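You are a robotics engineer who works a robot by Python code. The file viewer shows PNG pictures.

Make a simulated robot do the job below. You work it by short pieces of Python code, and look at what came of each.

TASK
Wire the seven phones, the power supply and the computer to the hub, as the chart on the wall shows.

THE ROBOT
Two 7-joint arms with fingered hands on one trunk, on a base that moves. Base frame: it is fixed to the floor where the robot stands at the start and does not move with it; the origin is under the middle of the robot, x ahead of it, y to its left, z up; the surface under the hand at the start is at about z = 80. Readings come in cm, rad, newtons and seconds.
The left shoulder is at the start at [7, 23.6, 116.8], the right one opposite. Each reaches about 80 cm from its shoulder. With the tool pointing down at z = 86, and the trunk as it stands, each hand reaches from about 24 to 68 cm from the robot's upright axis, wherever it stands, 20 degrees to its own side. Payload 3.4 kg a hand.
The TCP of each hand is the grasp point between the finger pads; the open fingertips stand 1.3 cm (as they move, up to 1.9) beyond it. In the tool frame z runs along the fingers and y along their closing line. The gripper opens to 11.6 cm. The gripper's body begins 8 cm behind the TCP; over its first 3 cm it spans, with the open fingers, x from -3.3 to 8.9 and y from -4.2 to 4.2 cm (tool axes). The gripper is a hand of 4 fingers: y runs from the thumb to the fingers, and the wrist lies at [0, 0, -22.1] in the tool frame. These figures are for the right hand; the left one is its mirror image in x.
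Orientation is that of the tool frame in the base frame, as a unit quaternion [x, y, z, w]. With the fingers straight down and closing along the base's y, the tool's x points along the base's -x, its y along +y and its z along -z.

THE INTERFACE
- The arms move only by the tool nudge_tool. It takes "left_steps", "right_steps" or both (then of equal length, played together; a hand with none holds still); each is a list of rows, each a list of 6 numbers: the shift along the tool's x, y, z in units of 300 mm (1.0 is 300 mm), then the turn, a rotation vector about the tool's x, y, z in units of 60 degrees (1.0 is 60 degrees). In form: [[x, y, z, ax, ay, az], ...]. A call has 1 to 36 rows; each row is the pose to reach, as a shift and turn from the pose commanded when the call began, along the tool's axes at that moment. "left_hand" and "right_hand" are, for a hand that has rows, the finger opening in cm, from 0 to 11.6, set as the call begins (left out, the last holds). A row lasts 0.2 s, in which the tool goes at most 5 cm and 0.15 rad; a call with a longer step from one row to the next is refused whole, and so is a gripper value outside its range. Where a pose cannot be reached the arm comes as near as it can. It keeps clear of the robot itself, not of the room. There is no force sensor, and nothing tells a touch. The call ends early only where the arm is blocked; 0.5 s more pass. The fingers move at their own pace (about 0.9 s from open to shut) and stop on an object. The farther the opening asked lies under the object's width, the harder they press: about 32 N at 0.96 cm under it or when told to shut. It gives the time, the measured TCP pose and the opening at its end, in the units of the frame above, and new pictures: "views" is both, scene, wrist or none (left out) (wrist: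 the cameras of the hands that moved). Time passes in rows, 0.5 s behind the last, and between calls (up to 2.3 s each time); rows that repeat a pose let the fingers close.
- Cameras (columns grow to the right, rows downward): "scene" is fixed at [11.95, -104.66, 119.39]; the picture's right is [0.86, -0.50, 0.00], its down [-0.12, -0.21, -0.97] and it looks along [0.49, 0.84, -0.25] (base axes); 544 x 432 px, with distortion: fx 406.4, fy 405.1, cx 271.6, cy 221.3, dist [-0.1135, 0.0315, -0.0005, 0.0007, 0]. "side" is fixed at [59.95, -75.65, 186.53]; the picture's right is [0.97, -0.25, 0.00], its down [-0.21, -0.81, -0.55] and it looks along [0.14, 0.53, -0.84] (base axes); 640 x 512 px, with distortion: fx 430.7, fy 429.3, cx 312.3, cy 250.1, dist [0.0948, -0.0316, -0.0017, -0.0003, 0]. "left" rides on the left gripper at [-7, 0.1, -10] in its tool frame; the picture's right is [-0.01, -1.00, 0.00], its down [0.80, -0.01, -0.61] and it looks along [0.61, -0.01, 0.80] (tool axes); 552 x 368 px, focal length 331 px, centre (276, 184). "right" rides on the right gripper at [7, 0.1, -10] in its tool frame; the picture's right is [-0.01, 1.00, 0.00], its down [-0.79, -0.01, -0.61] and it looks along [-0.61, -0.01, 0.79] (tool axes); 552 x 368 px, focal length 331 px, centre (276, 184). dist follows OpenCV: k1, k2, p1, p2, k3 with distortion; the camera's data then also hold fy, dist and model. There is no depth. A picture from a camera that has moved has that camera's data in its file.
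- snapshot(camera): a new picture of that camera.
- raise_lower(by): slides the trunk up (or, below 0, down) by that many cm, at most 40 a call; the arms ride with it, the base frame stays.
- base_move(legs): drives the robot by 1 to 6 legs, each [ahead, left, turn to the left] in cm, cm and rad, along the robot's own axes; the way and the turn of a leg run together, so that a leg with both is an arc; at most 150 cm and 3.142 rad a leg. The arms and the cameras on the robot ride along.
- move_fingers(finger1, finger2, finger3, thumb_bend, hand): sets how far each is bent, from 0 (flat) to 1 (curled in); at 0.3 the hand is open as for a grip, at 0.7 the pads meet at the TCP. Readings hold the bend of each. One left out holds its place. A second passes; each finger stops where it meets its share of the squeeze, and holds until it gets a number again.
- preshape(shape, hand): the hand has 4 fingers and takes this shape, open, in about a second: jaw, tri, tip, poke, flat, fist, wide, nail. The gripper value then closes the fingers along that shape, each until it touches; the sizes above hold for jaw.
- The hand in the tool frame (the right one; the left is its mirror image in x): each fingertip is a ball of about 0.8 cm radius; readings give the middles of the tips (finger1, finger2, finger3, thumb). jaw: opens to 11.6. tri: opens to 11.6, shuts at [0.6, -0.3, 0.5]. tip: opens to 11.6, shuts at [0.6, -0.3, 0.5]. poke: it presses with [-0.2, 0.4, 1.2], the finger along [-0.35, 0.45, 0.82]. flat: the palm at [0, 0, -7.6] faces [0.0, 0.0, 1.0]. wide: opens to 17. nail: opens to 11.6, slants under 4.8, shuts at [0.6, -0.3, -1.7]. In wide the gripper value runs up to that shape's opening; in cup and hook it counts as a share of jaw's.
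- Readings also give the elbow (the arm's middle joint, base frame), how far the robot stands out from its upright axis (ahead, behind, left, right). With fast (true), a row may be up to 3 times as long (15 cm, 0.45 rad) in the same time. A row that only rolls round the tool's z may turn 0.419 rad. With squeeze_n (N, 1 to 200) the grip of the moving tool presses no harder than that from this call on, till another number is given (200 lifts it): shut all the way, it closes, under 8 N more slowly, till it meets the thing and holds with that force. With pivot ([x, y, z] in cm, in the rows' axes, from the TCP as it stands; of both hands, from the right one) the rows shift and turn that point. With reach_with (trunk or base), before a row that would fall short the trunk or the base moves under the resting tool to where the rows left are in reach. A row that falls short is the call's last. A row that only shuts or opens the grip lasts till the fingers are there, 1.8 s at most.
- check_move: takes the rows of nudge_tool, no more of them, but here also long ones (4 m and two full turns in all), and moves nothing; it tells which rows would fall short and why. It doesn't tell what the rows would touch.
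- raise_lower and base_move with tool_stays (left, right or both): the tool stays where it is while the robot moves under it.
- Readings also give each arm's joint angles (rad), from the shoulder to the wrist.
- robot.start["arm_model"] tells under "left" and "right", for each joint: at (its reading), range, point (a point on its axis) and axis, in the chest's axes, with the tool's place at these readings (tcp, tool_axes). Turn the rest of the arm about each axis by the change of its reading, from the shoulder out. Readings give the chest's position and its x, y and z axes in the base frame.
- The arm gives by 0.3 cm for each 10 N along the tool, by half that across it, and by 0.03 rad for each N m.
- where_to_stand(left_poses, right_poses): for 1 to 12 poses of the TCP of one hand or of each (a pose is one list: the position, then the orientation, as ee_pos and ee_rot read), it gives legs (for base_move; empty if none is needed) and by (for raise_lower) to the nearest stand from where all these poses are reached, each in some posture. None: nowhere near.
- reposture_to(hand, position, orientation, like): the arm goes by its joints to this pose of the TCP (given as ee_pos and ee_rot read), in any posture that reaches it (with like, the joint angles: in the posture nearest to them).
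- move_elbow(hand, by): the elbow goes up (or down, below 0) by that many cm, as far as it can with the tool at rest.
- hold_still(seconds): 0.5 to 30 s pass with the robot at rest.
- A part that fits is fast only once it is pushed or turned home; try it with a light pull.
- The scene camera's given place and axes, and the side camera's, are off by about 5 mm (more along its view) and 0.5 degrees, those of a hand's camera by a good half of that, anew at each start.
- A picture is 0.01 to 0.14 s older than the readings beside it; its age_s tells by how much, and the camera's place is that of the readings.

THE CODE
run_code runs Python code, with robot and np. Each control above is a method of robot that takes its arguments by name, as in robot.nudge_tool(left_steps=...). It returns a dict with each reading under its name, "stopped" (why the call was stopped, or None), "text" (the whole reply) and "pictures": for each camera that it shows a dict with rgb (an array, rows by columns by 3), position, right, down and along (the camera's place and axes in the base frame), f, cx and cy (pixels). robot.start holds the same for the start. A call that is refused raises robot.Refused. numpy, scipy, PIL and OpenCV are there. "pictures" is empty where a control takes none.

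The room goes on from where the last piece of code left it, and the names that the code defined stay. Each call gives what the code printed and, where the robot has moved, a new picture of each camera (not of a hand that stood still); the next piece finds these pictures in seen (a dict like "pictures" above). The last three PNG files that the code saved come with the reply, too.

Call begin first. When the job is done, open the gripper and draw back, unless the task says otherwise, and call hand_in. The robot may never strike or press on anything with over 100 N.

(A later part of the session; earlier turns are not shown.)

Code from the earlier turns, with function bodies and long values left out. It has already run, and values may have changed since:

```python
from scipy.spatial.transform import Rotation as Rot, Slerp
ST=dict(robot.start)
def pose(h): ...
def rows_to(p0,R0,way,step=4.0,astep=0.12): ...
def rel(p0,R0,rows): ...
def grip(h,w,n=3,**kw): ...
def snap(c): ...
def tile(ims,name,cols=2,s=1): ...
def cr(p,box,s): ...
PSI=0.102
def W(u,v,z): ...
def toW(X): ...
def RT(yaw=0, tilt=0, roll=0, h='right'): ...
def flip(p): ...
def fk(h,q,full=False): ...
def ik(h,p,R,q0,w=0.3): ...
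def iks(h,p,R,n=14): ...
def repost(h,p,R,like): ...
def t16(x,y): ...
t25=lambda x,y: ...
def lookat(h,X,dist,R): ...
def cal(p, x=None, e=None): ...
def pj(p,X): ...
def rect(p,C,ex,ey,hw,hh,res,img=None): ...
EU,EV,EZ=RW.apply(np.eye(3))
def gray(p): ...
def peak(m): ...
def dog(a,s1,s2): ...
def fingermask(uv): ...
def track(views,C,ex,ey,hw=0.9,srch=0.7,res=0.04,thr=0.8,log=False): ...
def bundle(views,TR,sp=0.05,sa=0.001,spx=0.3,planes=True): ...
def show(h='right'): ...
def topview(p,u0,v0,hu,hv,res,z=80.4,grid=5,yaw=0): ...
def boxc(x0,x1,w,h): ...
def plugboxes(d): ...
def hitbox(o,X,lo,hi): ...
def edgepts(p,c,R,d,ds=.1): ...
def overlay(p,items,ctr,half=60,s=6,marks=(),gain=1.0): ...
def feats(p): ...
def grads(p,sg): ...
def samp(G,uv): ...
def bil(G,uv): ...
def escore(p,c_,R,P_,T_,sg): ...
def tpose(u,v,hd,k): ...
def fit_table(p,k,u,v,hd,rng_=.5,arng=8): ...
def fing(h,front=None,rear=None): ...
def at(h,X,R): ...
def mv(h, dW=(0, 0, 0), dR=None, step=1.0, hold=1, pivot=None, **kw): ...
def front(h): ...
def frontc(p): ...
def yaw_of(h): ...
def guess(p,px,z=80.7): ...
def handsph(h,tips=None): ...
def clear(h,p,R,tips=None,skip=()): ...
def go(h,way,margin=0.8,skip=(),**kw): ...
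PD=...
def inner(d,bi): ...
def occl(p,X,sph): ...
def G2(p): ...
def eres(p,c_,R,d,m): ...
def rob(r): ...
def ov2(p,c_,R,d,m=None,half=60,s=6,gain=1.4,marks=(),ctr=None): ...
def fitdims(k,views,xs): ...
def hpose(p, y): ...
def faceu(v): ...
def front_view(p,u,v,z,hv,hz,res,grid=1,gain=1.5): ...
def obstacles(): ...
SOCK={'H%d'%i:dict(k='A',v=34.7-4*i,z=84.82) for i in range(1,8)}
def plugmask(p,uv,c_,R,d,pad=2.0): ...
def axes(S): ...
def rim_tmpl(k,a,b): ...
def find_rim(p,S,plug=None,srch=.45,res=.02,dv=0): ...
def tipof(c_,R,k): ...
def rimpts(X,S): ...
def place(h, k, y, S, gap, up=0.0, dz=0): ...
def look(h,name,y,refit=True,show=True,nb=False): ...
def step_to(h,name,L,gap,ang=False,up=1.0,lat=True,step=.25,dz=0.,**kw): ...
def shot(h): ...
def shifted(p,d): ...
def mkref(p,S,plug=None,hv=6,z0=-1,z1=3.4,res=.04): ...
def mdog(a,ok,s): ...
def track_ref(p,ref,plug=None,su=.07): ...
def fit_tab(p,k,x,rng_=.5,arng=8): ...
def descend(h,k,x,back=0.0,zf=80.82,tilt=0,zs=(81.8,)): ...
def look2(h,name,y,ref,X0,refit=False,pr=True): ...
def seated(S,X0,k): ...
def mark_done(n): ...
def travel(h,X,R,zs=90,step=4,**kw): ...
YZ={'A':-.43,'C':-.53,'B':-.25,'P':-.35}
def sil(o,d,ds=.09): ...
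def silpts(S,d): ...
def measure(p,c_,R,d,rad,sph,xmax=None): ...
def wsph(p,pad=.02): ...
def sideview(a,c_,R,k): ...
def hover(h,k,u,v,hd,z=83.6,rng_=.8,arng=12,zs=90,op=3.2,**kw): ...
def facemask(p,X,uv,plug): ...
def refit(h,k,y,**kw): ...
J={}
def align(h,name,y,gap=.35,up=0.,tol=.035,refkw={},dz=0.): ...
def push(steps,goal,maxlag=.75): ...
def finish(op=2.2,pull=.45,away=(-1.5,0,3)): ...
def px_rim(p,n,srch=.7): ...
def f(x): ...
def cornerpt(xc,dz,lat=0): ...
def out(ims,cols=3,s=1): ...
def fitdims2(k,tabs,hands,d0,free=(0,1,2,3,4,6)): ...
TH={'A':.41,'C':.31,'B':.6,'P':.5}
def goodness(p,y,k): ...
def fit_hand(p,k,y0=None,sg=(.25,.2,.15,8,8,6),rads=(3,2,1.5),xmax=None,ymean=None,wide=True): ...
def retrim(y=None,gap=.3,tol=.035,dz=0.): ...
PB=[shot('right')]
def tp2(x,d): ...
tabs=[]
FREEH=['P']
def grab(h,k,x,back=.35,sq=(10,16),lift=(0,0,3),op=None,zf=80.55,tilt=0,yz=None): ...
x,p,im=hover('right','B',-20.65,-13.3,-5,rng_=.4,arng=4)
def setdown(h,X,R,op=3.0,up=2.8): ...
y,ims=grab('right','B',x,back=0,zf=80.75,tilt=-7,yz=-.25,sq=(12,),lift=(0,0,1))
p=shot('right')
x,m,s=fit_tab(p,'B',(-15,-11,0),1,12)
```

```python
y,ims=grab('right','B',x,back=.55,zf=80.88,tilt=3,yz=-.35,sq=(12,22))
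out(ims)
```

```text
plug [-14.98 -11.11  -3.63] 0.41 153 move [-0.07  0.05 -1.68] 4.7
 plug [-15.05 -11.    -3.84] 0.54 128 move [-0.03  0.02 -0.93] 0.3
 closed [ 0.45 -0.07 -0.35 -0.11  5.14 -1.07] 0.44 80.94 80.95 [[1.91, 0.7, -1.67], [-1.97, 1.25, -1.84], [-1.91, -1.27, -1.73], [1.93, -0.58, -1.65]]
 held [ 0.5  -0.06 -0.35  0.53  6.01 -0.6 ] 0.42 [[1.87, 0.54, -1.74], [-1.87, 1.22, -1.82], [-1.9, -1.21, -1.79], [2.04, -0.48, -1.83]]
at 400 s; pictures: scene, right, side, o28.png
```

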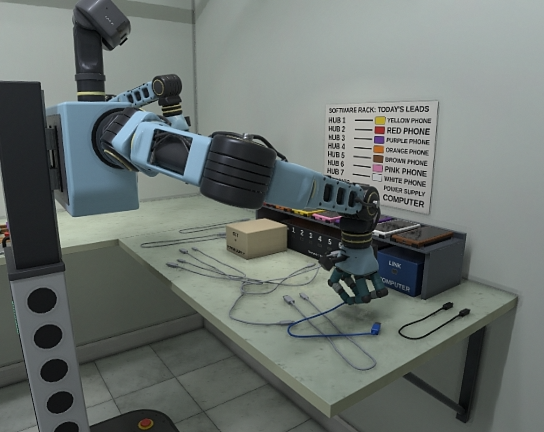

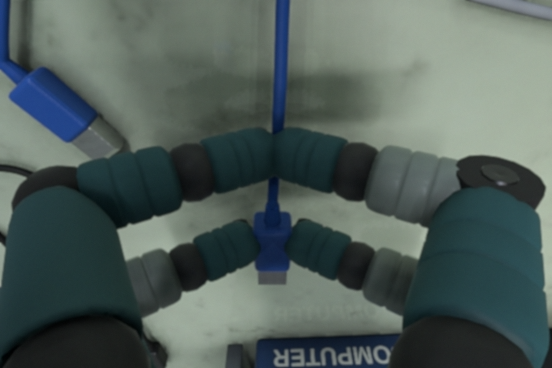

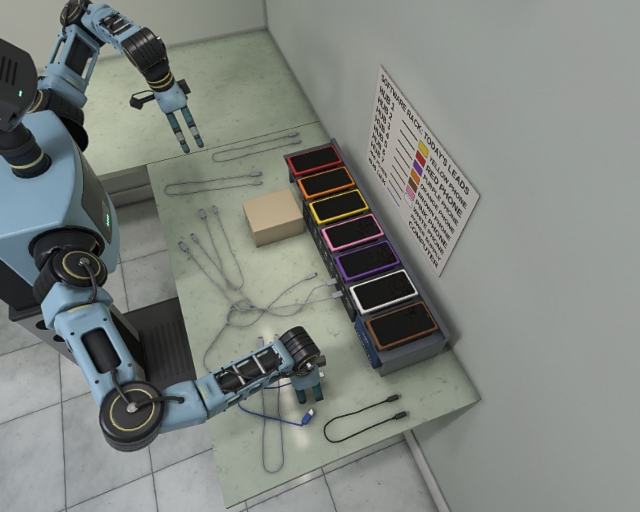

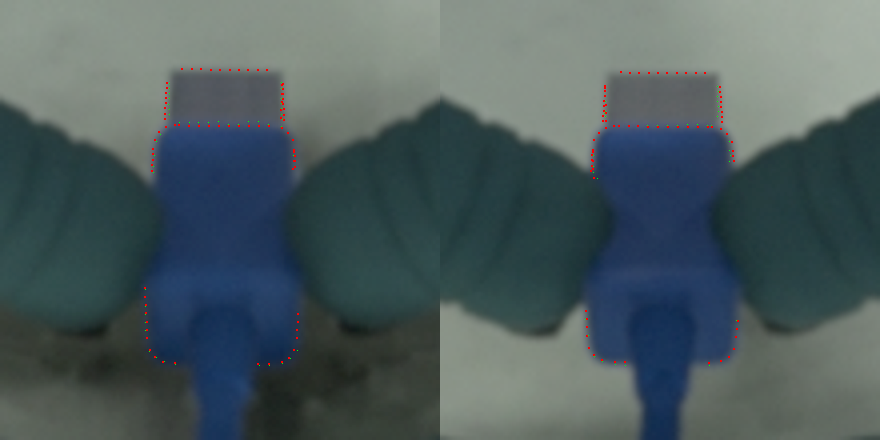

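```python
def repitch(y,k,pt):
    y=np.array(y,float);L=np.array([PD[k][0]+PD[k][3],0,0]);y2=y.copy();y2[4]=pt
    y2[:3]+=Rot.from_euler('xyz',y[3:],degrees=True).apply(L)-Rot.from_euler('xyz',y2[3:],degrees=True).apply(L);return y2
go('right',at('right',W(-12,0,85),RT(0,4)),step=2.5,hold=1,quiet=True,skip=('plug_H7',))
y,im=refit('right','B',y,sg=(.1,.2,.06,8,6,6));y=repitch(y,'B',y[4]-2)
ims=align('right','HL',y,up=.5)
print(ST['right_fingertips'],clear('right',*pose('right'),skip=('phones',)))
out([im]+ims)
```

```text
fit [ 0.51 -0.06 -0.35  1.75  6.15 -0.47] rms 0.47 82
HL tip-socket [-1.272  0.045  0.026] ang [ 0.3 -0.4  0.1] rim [0.83 0.71] [ 0.065 -0.079] y [ 0.5  -0.06 -0.44  1.75  4.15 -0.47]
HL off [-0.88 -0.05 -0.05] ang [-0.5 -0.4  0.1] trk 0.97 [ 0.07  0.03 -0.01] y 
HL off [-0.22  0.03 -0.03] ang [-0.5 -0.5  0.2] trk 0.99 [-0.03 -0.07 -0.03] y 
HL off [-0.37 -0.02 -0.06] ang [-0.5 -0.5  0.1] trk 0.99 [ 0.01 -0.01 -0.06] y 
HL off [-0.34 -0.06  0.07] ang [-0.5 -0.4  0.1] trk 0.99 [ 0.11 -0.11  0.02] y 
HL off [-0.39  0.08 -0.03] ang [-0.4 -0.5  0.1] trk 0.99 [ 0.   -0.09  0.02] y 
HL off [-0.35  0.03 -0.04] ang [-0.4 -0.5  0.1] trk 0.99 [ 0.03  0.14 -0.  ] y 
[[1.87, 0.54, -1.74], [-1.87, 1.22, -1.82], [-1.9, -1.21, -1.79], [2.04, -0.48, -1.83]] (np.float64(0.06), 'plug_H7')
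at 409 s; pictures: scene, right, side, o29.png
```

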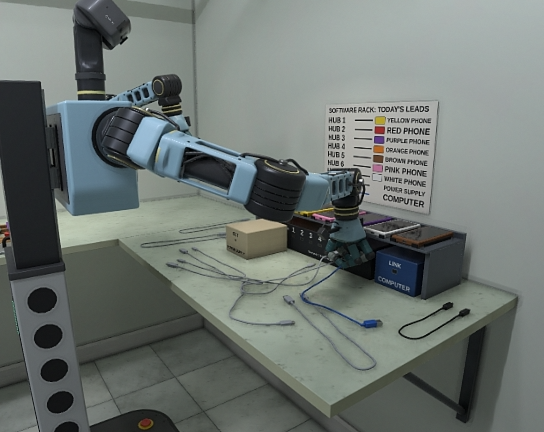

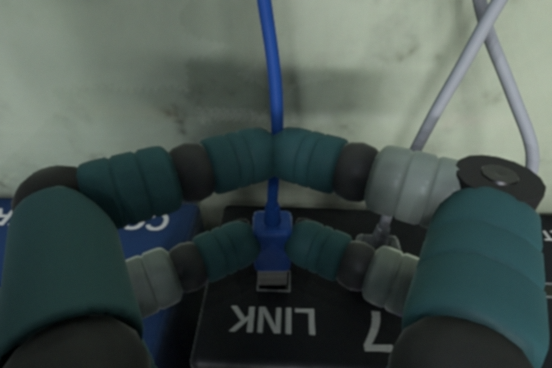

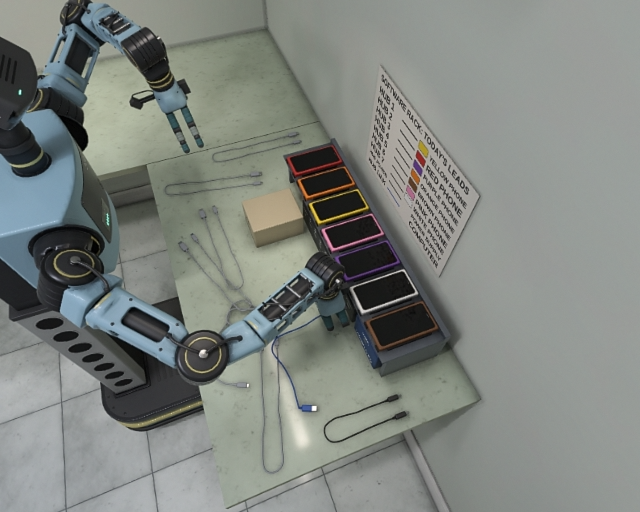

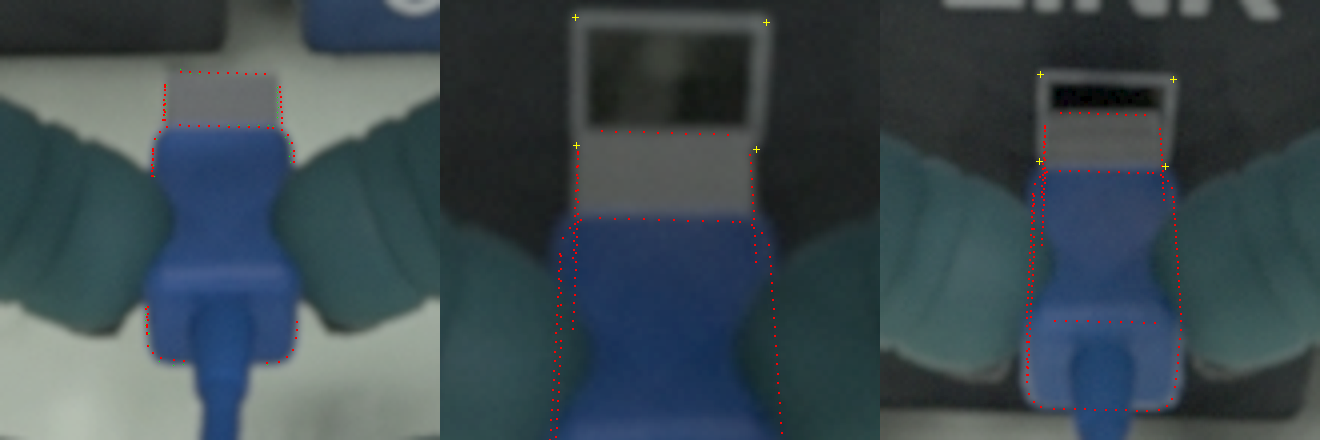

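```python
ims=push([.35,.3,.3,.3,.3,.25,.2,.2],1.33)
out(ims,4)
```

```text
HL off [ 0.01 -0.09  0.1 ] ang [-0.5 -0.4  0.1] trk 0.99 [-0.01  0.11 -0.04] y 
HL off [ 0.24 -0.11  0.07] ang [-0.5 -0.5  0.2] trk 0.99 [-0.03 -0.03  0.  ] y 
HL off [ 0.47 -0.08  0.11] ang [-0.4 -0.5  0.2] trk 0.99 [-0.01  0.07  0.03] y 
HL off [ 0.73 -0.03  0.12] ang [-0.6 -0.6  0.1] trk 0.99 [ 0.04  0.05 -0.05] y 
HL off [ 0.91 -0.04  0.07] ang [-0.6 -0.7  0.1] trk 0.99 [-0.04 -0.13 -0.04] y 
HL off [ 1.   -0.02  0.08] ang [-0.5 -0.6  0.2] trk 0.99 [-0.01  0.09  0.06] y 
HL off [1.39 0.   0.03] ang [-0.5 -0.7  0. ] trk 0.99 [-0.11  0.11  0.02] y 
 lag 0.26 [[1.87, 0.54, -1.74], [-1.87, 1.22, -1.82], [-1.9, -1.21, -1.79], [2.04, -0.48, -1.83]]
at 415 s; pictures: scene, right, side, o30.png
```

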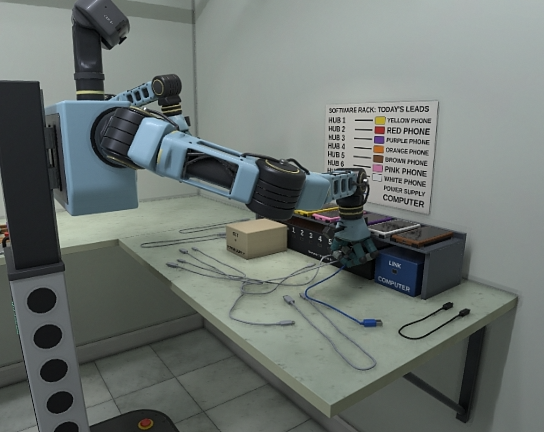

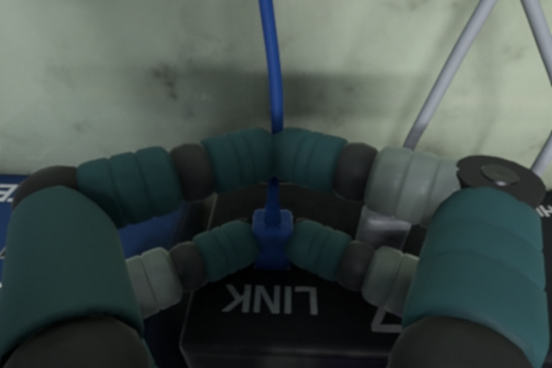

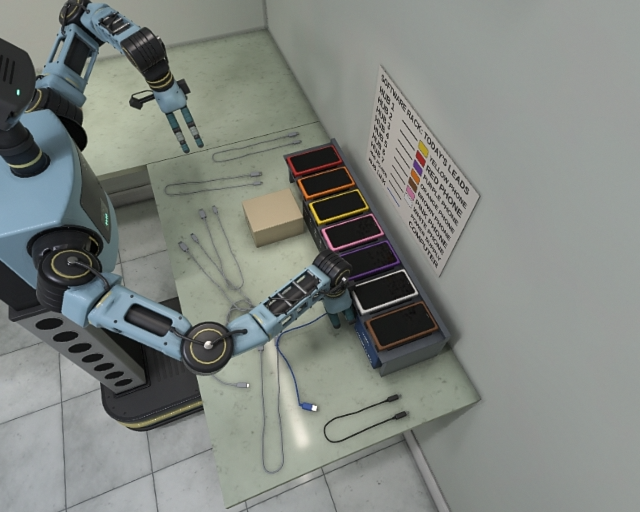

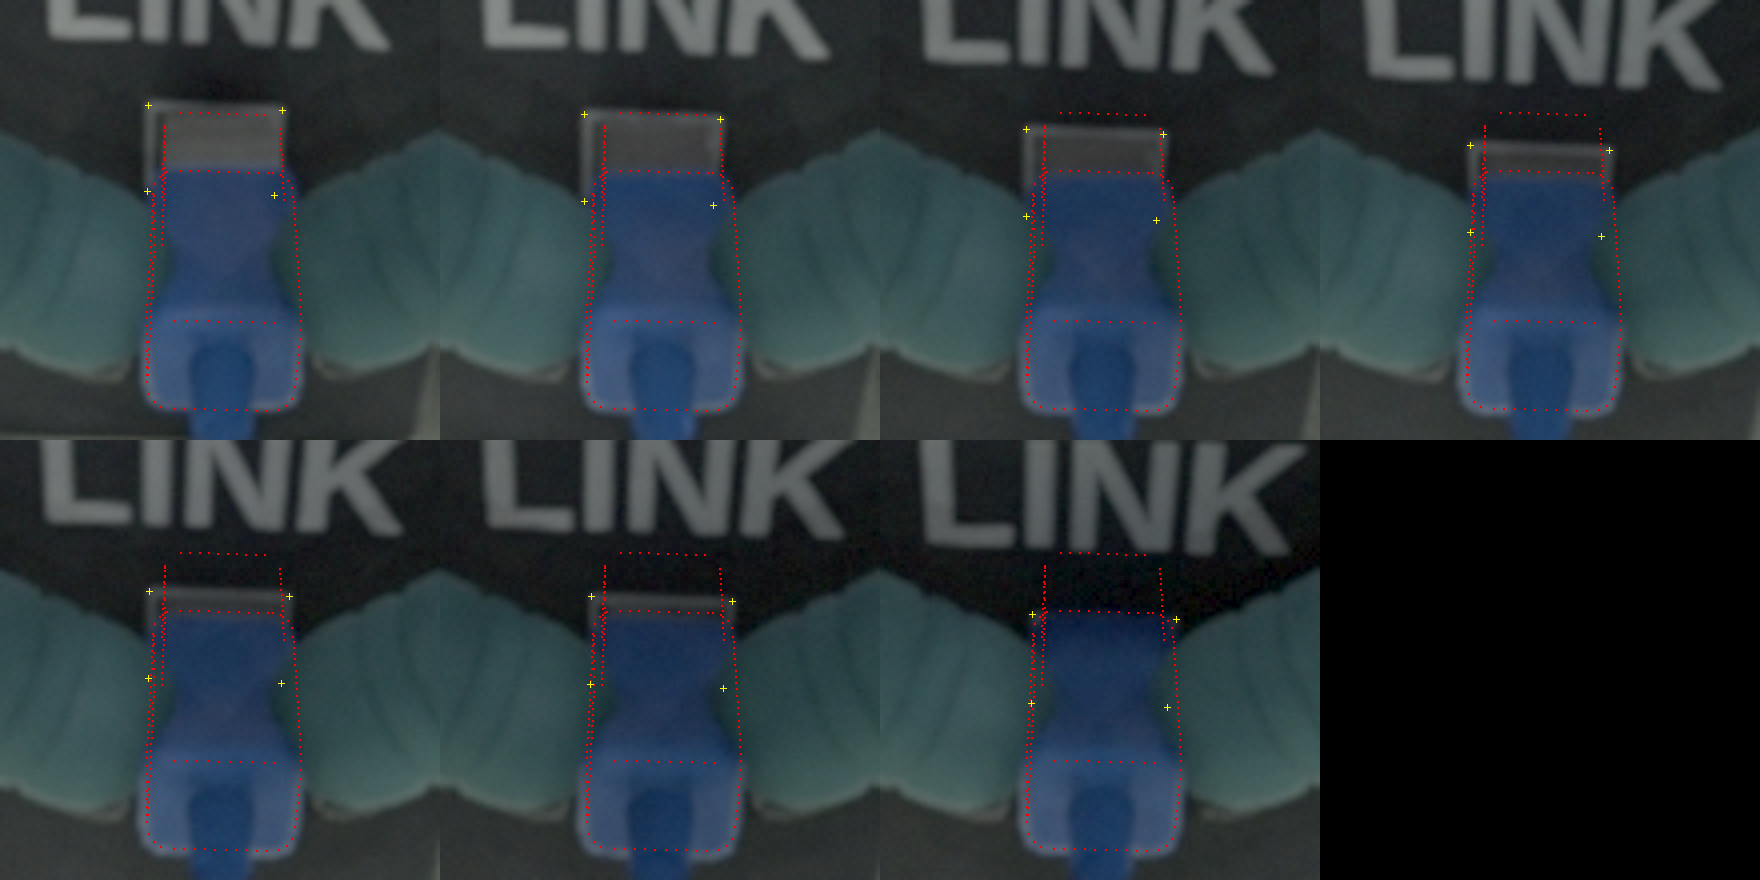

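```python
ims=push([.15],2)
ims+=finish(op=2.0)
d=snap('side');ims.append(topview(d,-22,-12,11,11,.05))
out(ims)
```

```text
HL off [ 1.42 -0.02  0.04] ang [-0.6 -0.7  0.1] trk 0.99 [-0.09  0.1   0.01] y 
 lag 0.38 [[1.87, 0.54, -1.74], [-1.87, 1.22, -1.82], [-1.9, -1.21, -1.79], [2.04, -0.48, -1.83]]
at 422 s; pictures: scene, right, side, o31.png
```

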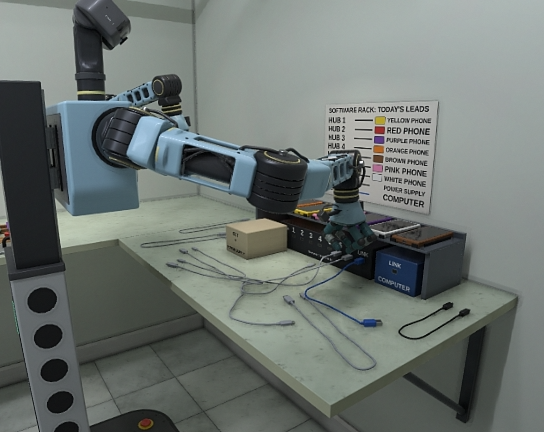

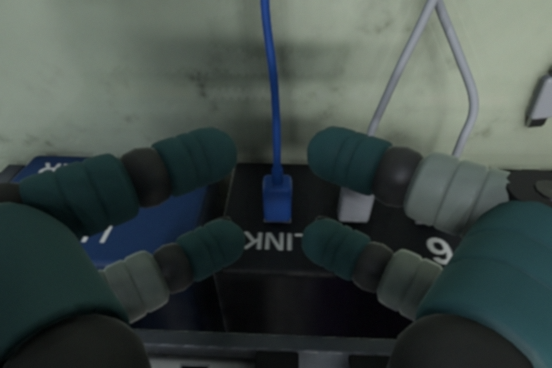

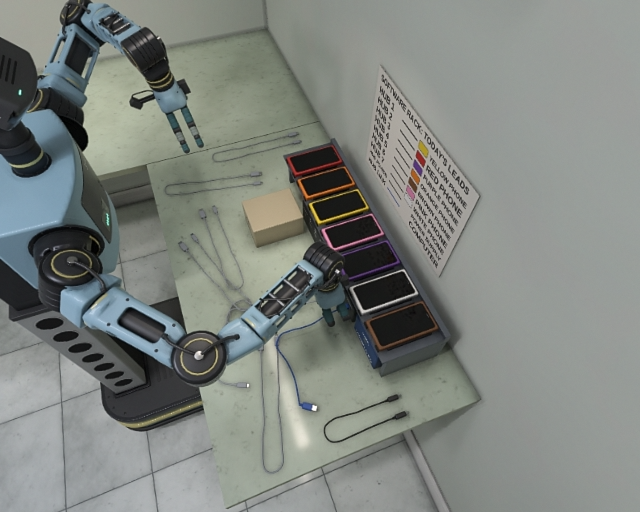

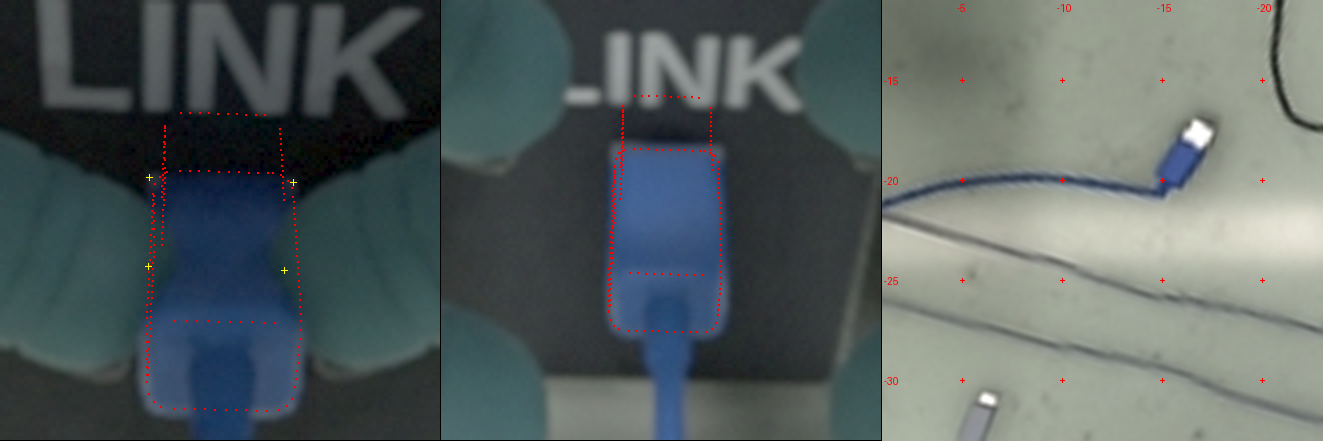

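```python
x,p,im=hover('right','B',-19.3,-15.9,-33,rng_=.6,arng=8)
out([ov2(p,*tp2(x,PD['B']),PD['B'],None,70,5)])
```

```text
hover [-18.9  -16.08 -34.49] 0.53 155
at 426 s; pictures: scene, right, side, o32.png
```

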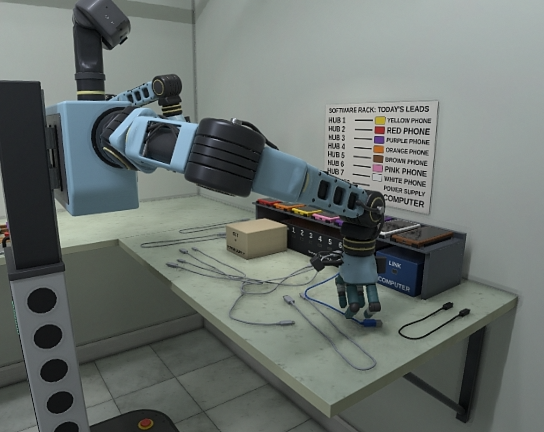

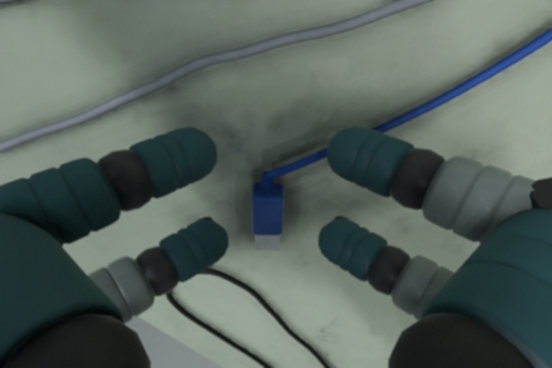

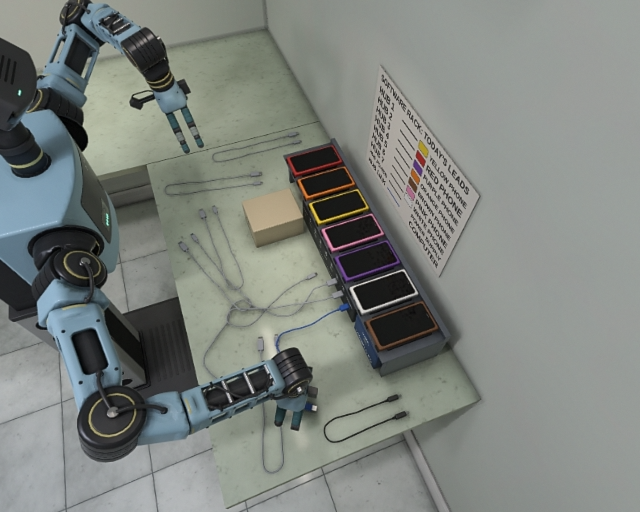

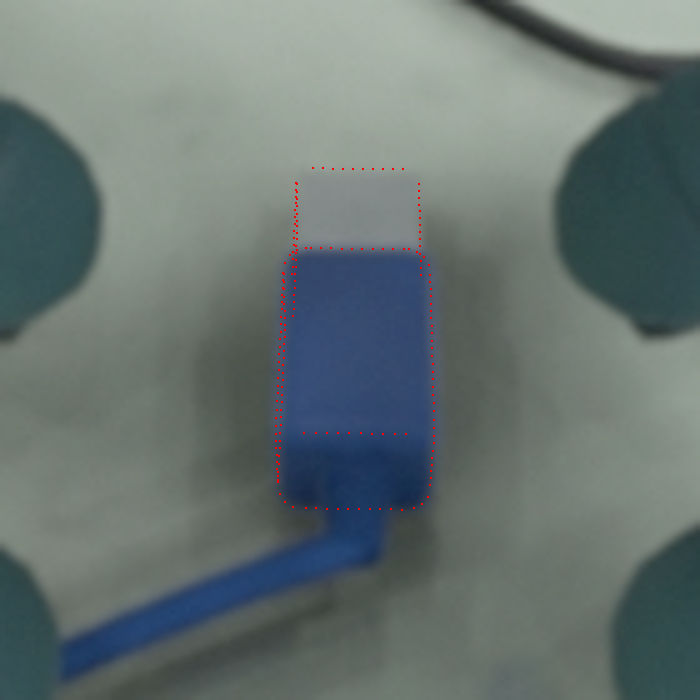

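```python
y,ims=grab('right','B',x,back=.55,zf=80.88,tilt=3,yz=-.35,sq=(12,22))
held=abs(ST['right_fingertips'][1][1]-ST['right_fingertips'][2][1])>2.1
if held:
    go('right',at('right',W(-12,-8,85),RT(0,4)),step=2,hold=1,quiet=True)
    y,im=refit('right','B',y,sg=(.1,.2,.06,8,6,6));y=repitch(y,'B',y[4]-2);ims.append(im)
    SOCK['CL']['u']=-.63
    ims+=align('right','CL',y,up=.5,tol=.05,refkw=dict(hv=5,z0=-4,z1=2.6))
out(ims)
```

```text
plug [-18.93 -16.06 -34.37] 0.54 155 move [ 0.4  -0.58 -1.05] 3.2
 plug [-18.8  -16.15 -34.32] 0.65 151 move [-0.04  0.09 -0.87] 0.3
 plug [-18.84 -16.11 -34.05] 0.58 148 move [-0.1  -0.03 -0.78] 0.2
 closed [ 0.47 -0.06 -0.28  1.37  4.61 -0.17] 0.37 80.9 80.93 [[1.86, 0.73, -1.98], [-1.9, 1.27, -1.83], [-1.84, -1.32, -1.8], [1.9, -0.54, -1.96]]
 held [ 0.59 -0.06 -0.33  0.07  4.54  0.02] 0.42 [[1.81, 0.49, -1.87], [-1.97, 1.09, -1.81], [-1.9, -1.2, -1.81], [1.83, -0.51, -1.94]]
 fit [ 0.62 -0.06 -0.34  0.23  3.44  0.22] rms 0.37 77
CL tip-socket [-1.374  0.196  0.209] ang [ 0.1 -0.6 -0.3] rim [0.89 0.68] [0.025 0.023] y [ 0.62 -0.06 -0.43  0.23  1.44  0.22]
CL off [-0.79 -0.15  0.06] ang [ 0.1 -0.5 -0.3] trk 0.99 [ 0.03 -0.05  0.12] y 
CL off [-0.42  0.07 -0.  ] ang [ 0.2 -0.5  0.3] trk 0.99 [-0.01 -0.09  0.04] y 
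CL off [-0.43 -0.03  0.01] ang [ 0.2 -0.4  0.2] trk 0.99 [0.08 0.04 0.06] y
at 440 s; pictures: scene, right, side, o33.png
```

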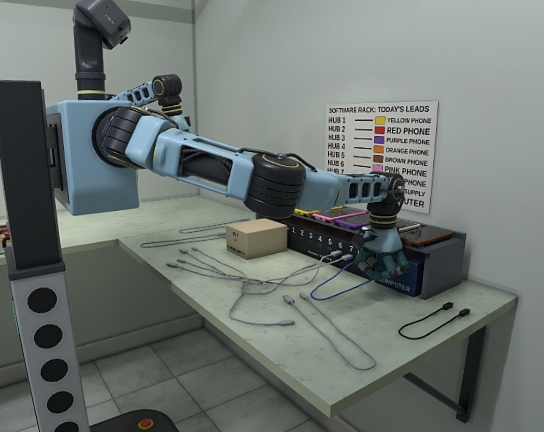

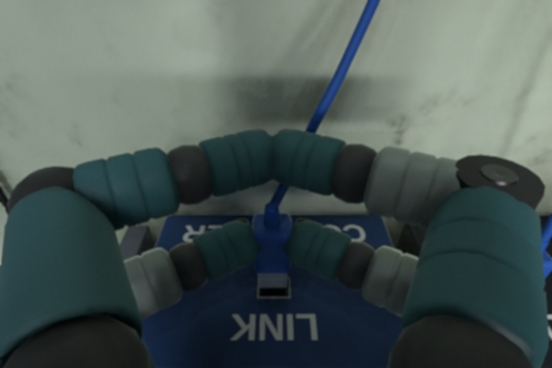

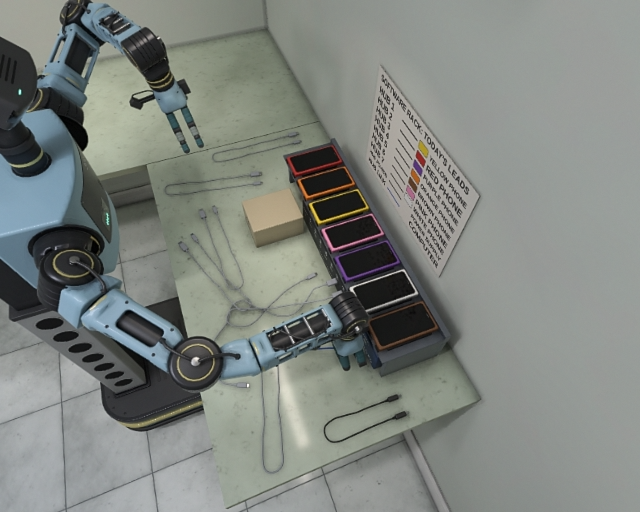

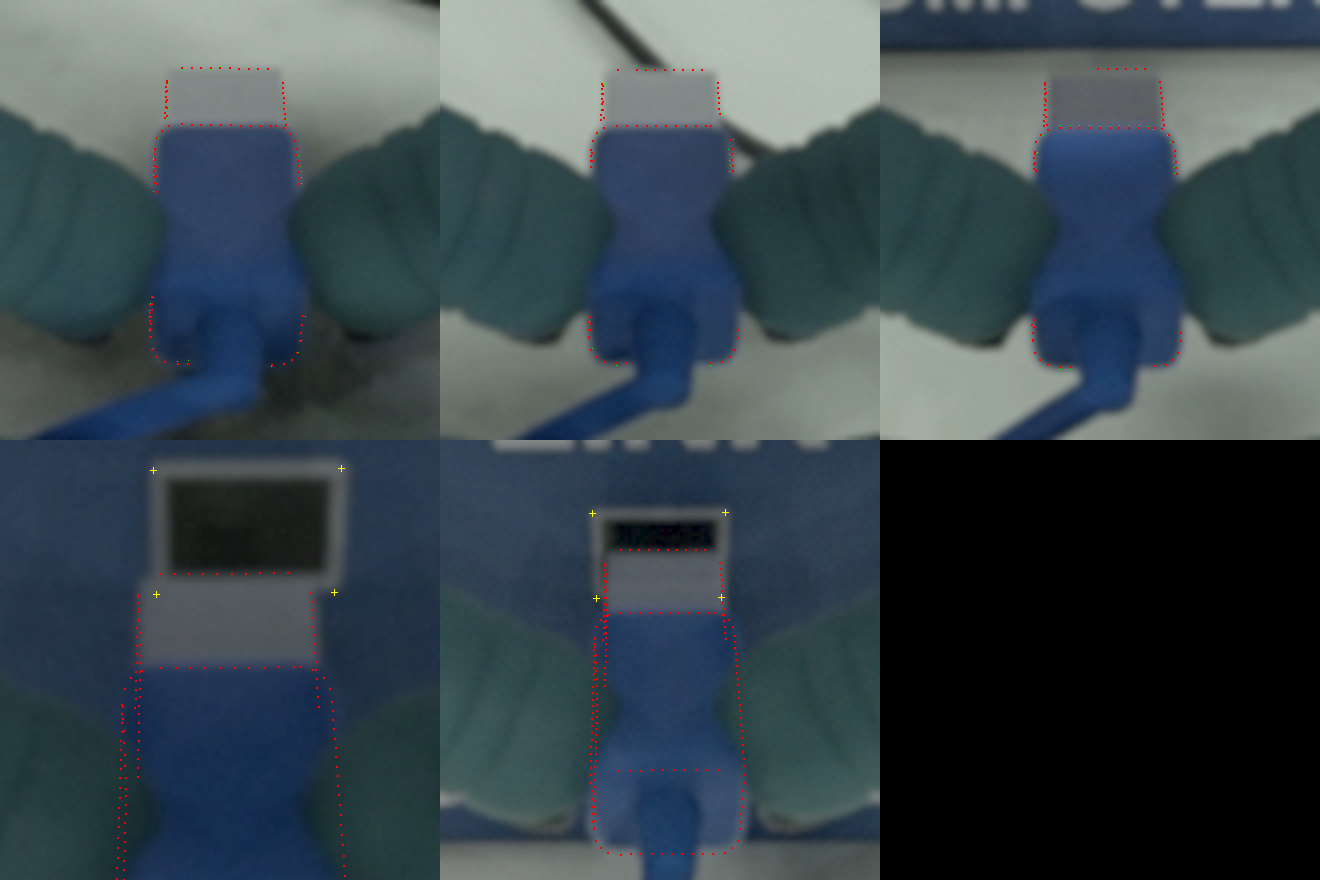

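```python
step_to('right','CL',J['L'],.35,ang=True,up=2.0)
ims=retrim(tol=.05,dz=.02)
ims+=push([.35,.3,.3,.3,.3,.25,.2,.2],1.36)
print(clear('right',*pose('right'),skip=('phones',)),J['L']['p']['tp0']-J['L']['p']['tp'])
out(ims[::2]+ims[-1:],3)
```

```text
CL off [-0.31  0.05 -0.05] ang [-0.3 -2.2 -0.2] trk 0.99 [0.06 0.06 0.09] y 
CL off [-0.24 -0.06 -0.05] ang [-0.2 -2.3 -0.1] trk 0.99 [ 0.05  0.   -0.01] y 
CL off [-0.29 -0.07  0.15] ang [-0.3 -2.3 -0.1] trk 0.99 [ 0.03 -0.06  0.  ] y 
CL off [-0.34 -0.01  0.01] ang [-0.3 -2.4 -0.1] trk 0.98 [-0.01  0.01  0.23] y 
CL off [-0.07  0.09 -0.01] ang [-0.2 -2.4 -0.1] trk 0.99 [0.08 0.06 0.11] y 
CL off [0.28 0.09 0.01] ang [-0.3 -2.3 -0.1] trk 0.99 [ 0.02 -0.02  0.01] y 
CL off [0.48 0.06 0.04] ang [-0.2 -2.3 -0.3] trk 0.99 [ 0.05 -0.05  0.07] y 
CL off [0.76 0.06 0.06] ang [-0.3 -2.3 -0.2] trk 0.99 [ 0.05 -0.08  0.07] y 
CL off [0.94 0.02 0.05] ang [-0.3 -2.4 -0.1] trk 0.99 [ 0.12 -0.04  0.13] y 
CL off [ 1.07 -0.03  0.05] ang [-0.3 -2.4 -0.2] trk 0.99 [ 0.01 -0.05  0.09] y 
CL off [ 1.34  0.02 -0.  ] ang [-0.3 -2.6 -0.2] trk 0.99 [-0.07 -0.    0.08] y 
CL off [1.4  0.06 0.03] ang [-0.2 -2.4 -0.2] trk 0.98 [-0.02 -0.04  0.05] y 
 lag 0.46 [[1.81, 0.49, -1.87], [-1.97, 1.09, -1.81], [-1.9, -1.2, -1.81], [1.83, -0.51, -1.94]]
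(np.float64(0.08), 'shelf') [-0.012 -0.066 -0.106]
at 449 s; pictures: scene, right, side, o34.png
```

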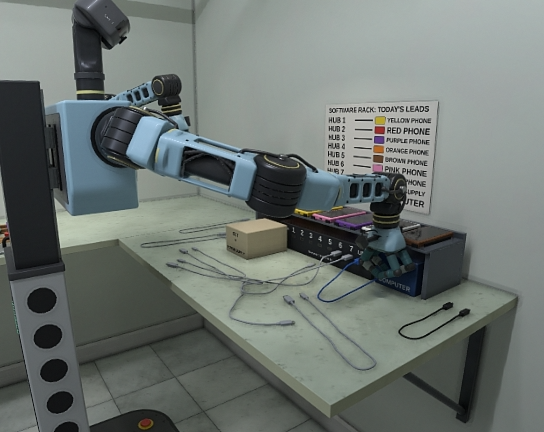

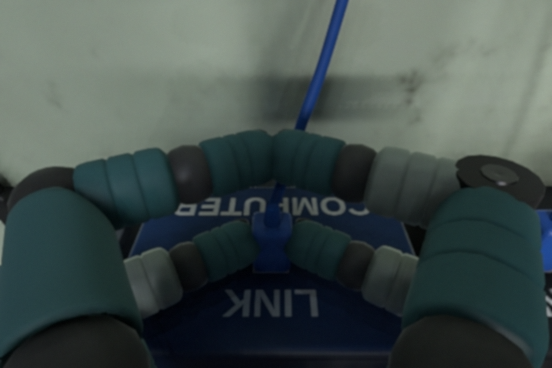

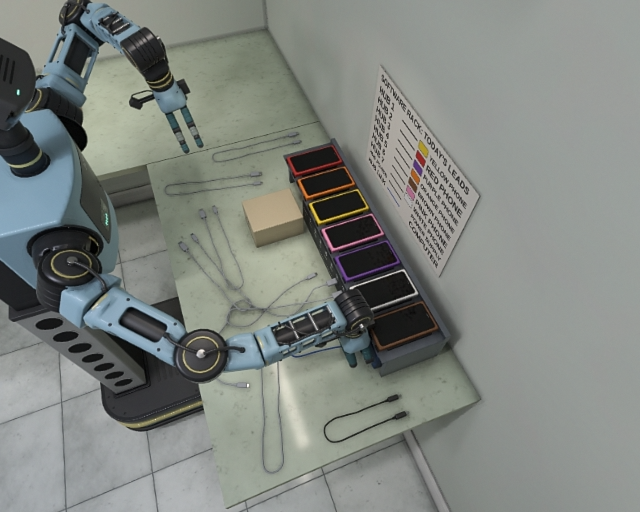

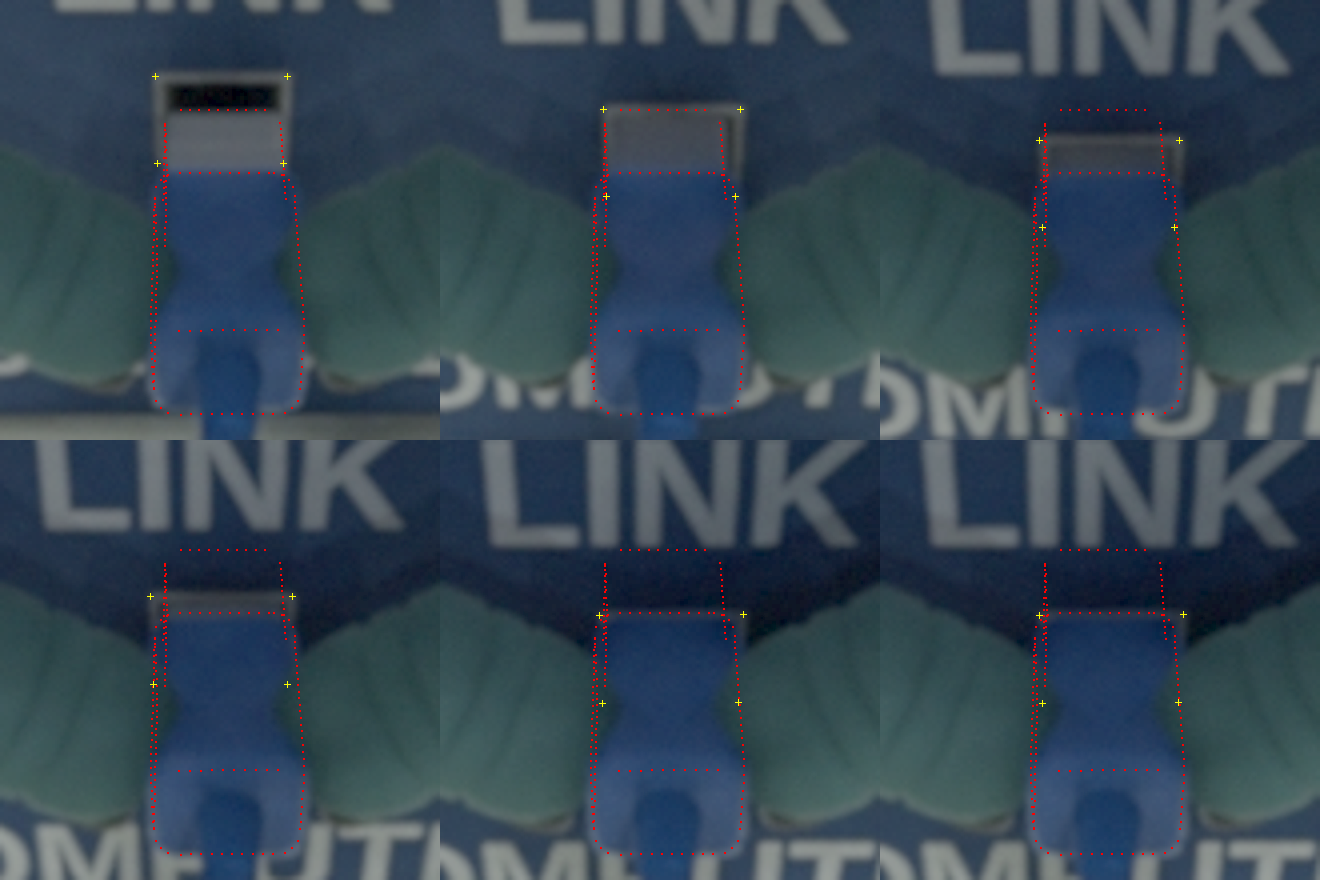

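```python
mv('right',(0,0,0),Rot.from_rotvec(-np.radians(4)*EV),step=.3,hold=1)
y=J['y'].copy();y[4]+=2;J['y']=y
ims=push([.01,.15,.15],3,maxlag=.7)
print(clear('right',*pose('right'),skip=('phones',)))
out(ims,3,1.4)
```

```text
CL off [1.53 0.02 0.11] ang [-0.2 -4.2 -0.4] trk 0.98 [-0.03  0.04  0.09] y 
CL off [1.54 0.02 0.12] ang [-0.3 -4.2 -0.4] trk 0.98 [-0.04  0.03  0.1 ] y 
CL off [1.59 0.01 0.14] ang [-0.2 -4.2 -0.4] trk 0.98 [ 0.   -0.06  0.03] y 
 lag 0.57 [[1.81, 0.49, -1.87], [-1.97, 1.09, -1.81], [-1.9, -1.2, -1.81], [1.85, -0.38, -1.95]]
(np.float64(0.34), 'shelf')
at 451 s; pictures: scene, right, side, o35.png
```

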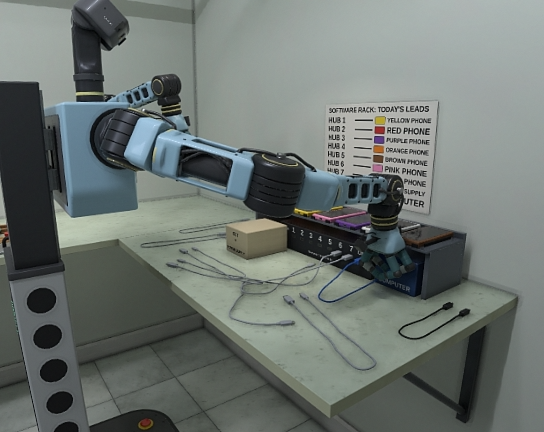

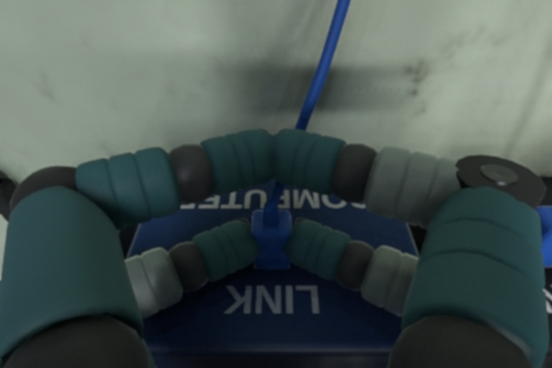

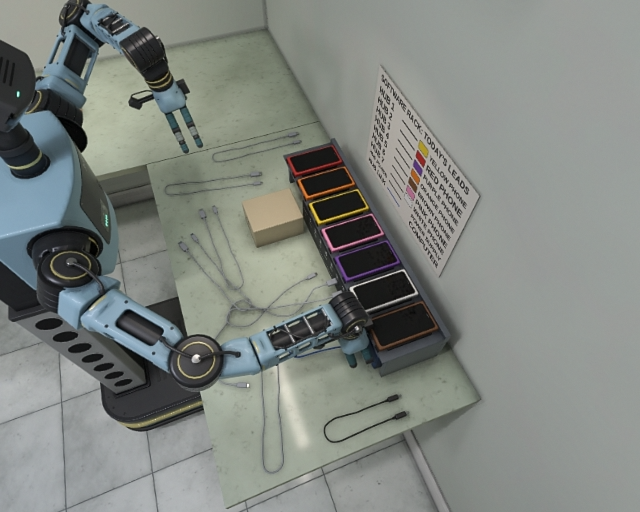

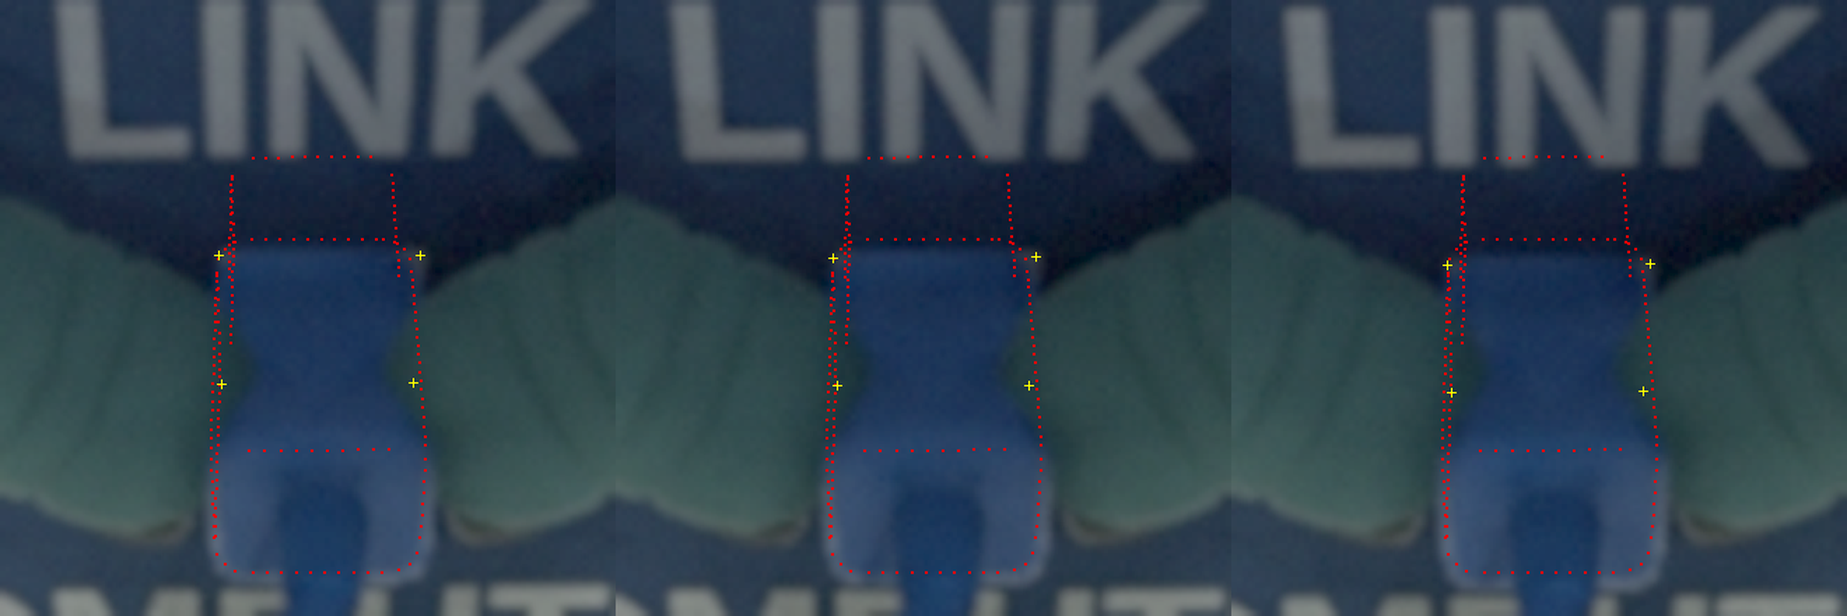

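```python
ims=finish(op=2.2)
go('right',[at('right',W(-10,-5,92),RT(0,0)),at('right',W(-17,12,97),RT(0,-15))],quiet=True,hold=2);grip('right',11,3)
p=shot('right')
out(ims+[topview(p,-16,12,15,17,.04,z=80.4,grid=5)])
```

```text
at 462 s; pictures: scene, right, side, o36.png
```

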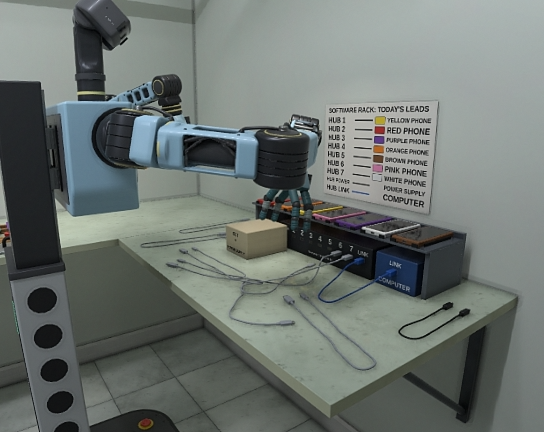

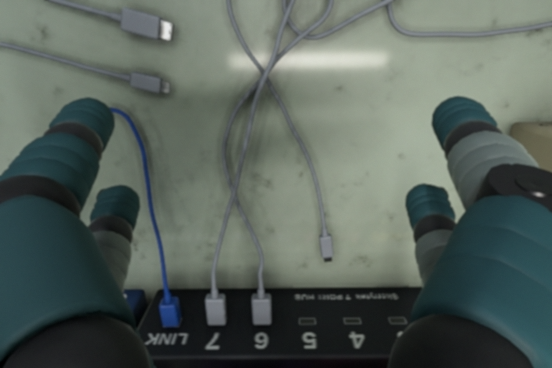

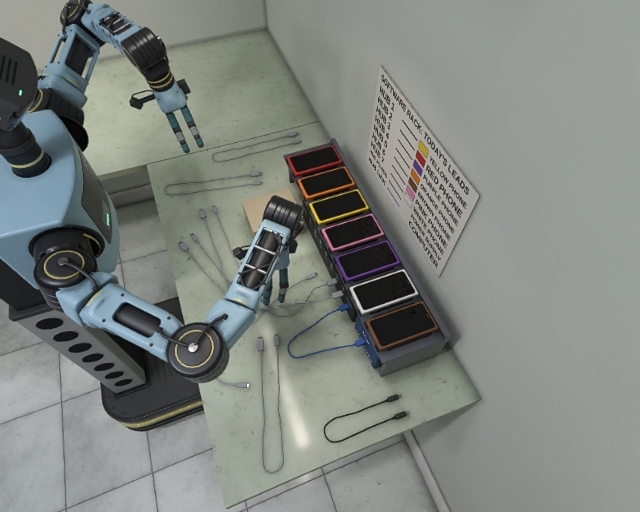

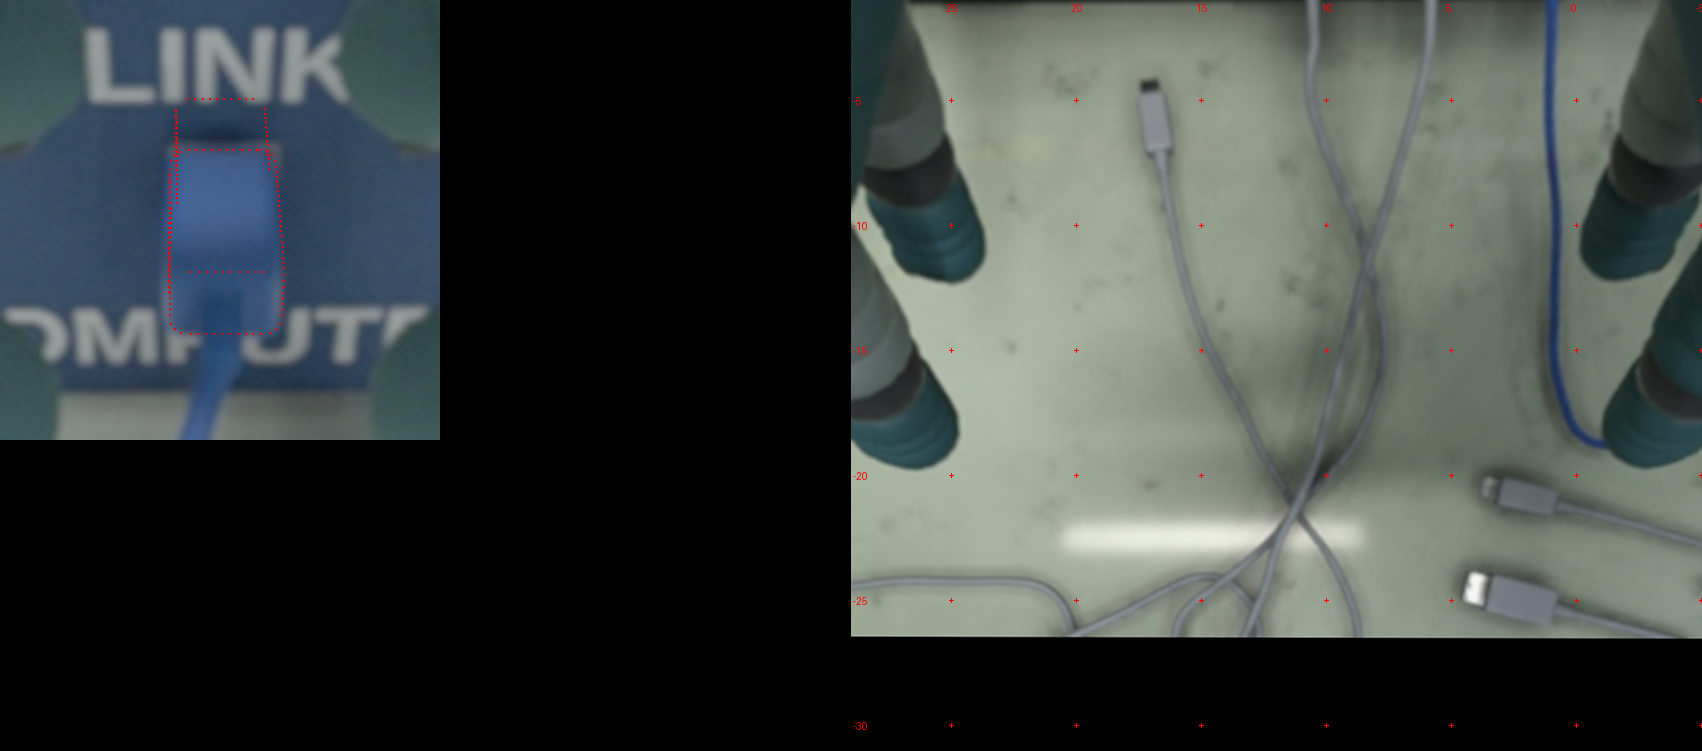

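```python
grip('right',1.8,4)
go('right',[at('right',W(-14.3,14.95,86),RT(24,0)),at('right',W(-14.3,14.95,83),RT(24,0))],hold=2,quiet=True)
p=shot('right');im1=topview(p,-14,14,6,6,.03,z=80.2,grid=2)
d=np.array([-14.3,14.95,80.65])-(frontc(p)+front('right'))/2;mv('right',d,step=.8,hold=1)
grip('right',0,5,squeeze_n=8);print(ST['right_fingertips'])
im2=shot('right')['rgb']
mv('right',(0,0,1.2),step=.6,hold=0)
go('right',at('right',W(-19.5,20,81.6),RT(20,0)),step=1.2,hold=1,quiet=True,skip=('table',))
grip('right',2.4,4,squeeze_n=32);mv('right',(1,0,4),step=1.5)
p=shot('right');out([im1,im2,topview(p,-14,21,8,8,.03,z=80.5,grid=2)])
```

```text
[[1.95, 0.6, -1.52], [-1.95, 0.61, -1.61], [-1.89, -0.58, -1.66], [1.82, -0.53, -1.57]]
at 476 s; pictures: scene, right, side, o37.png
```

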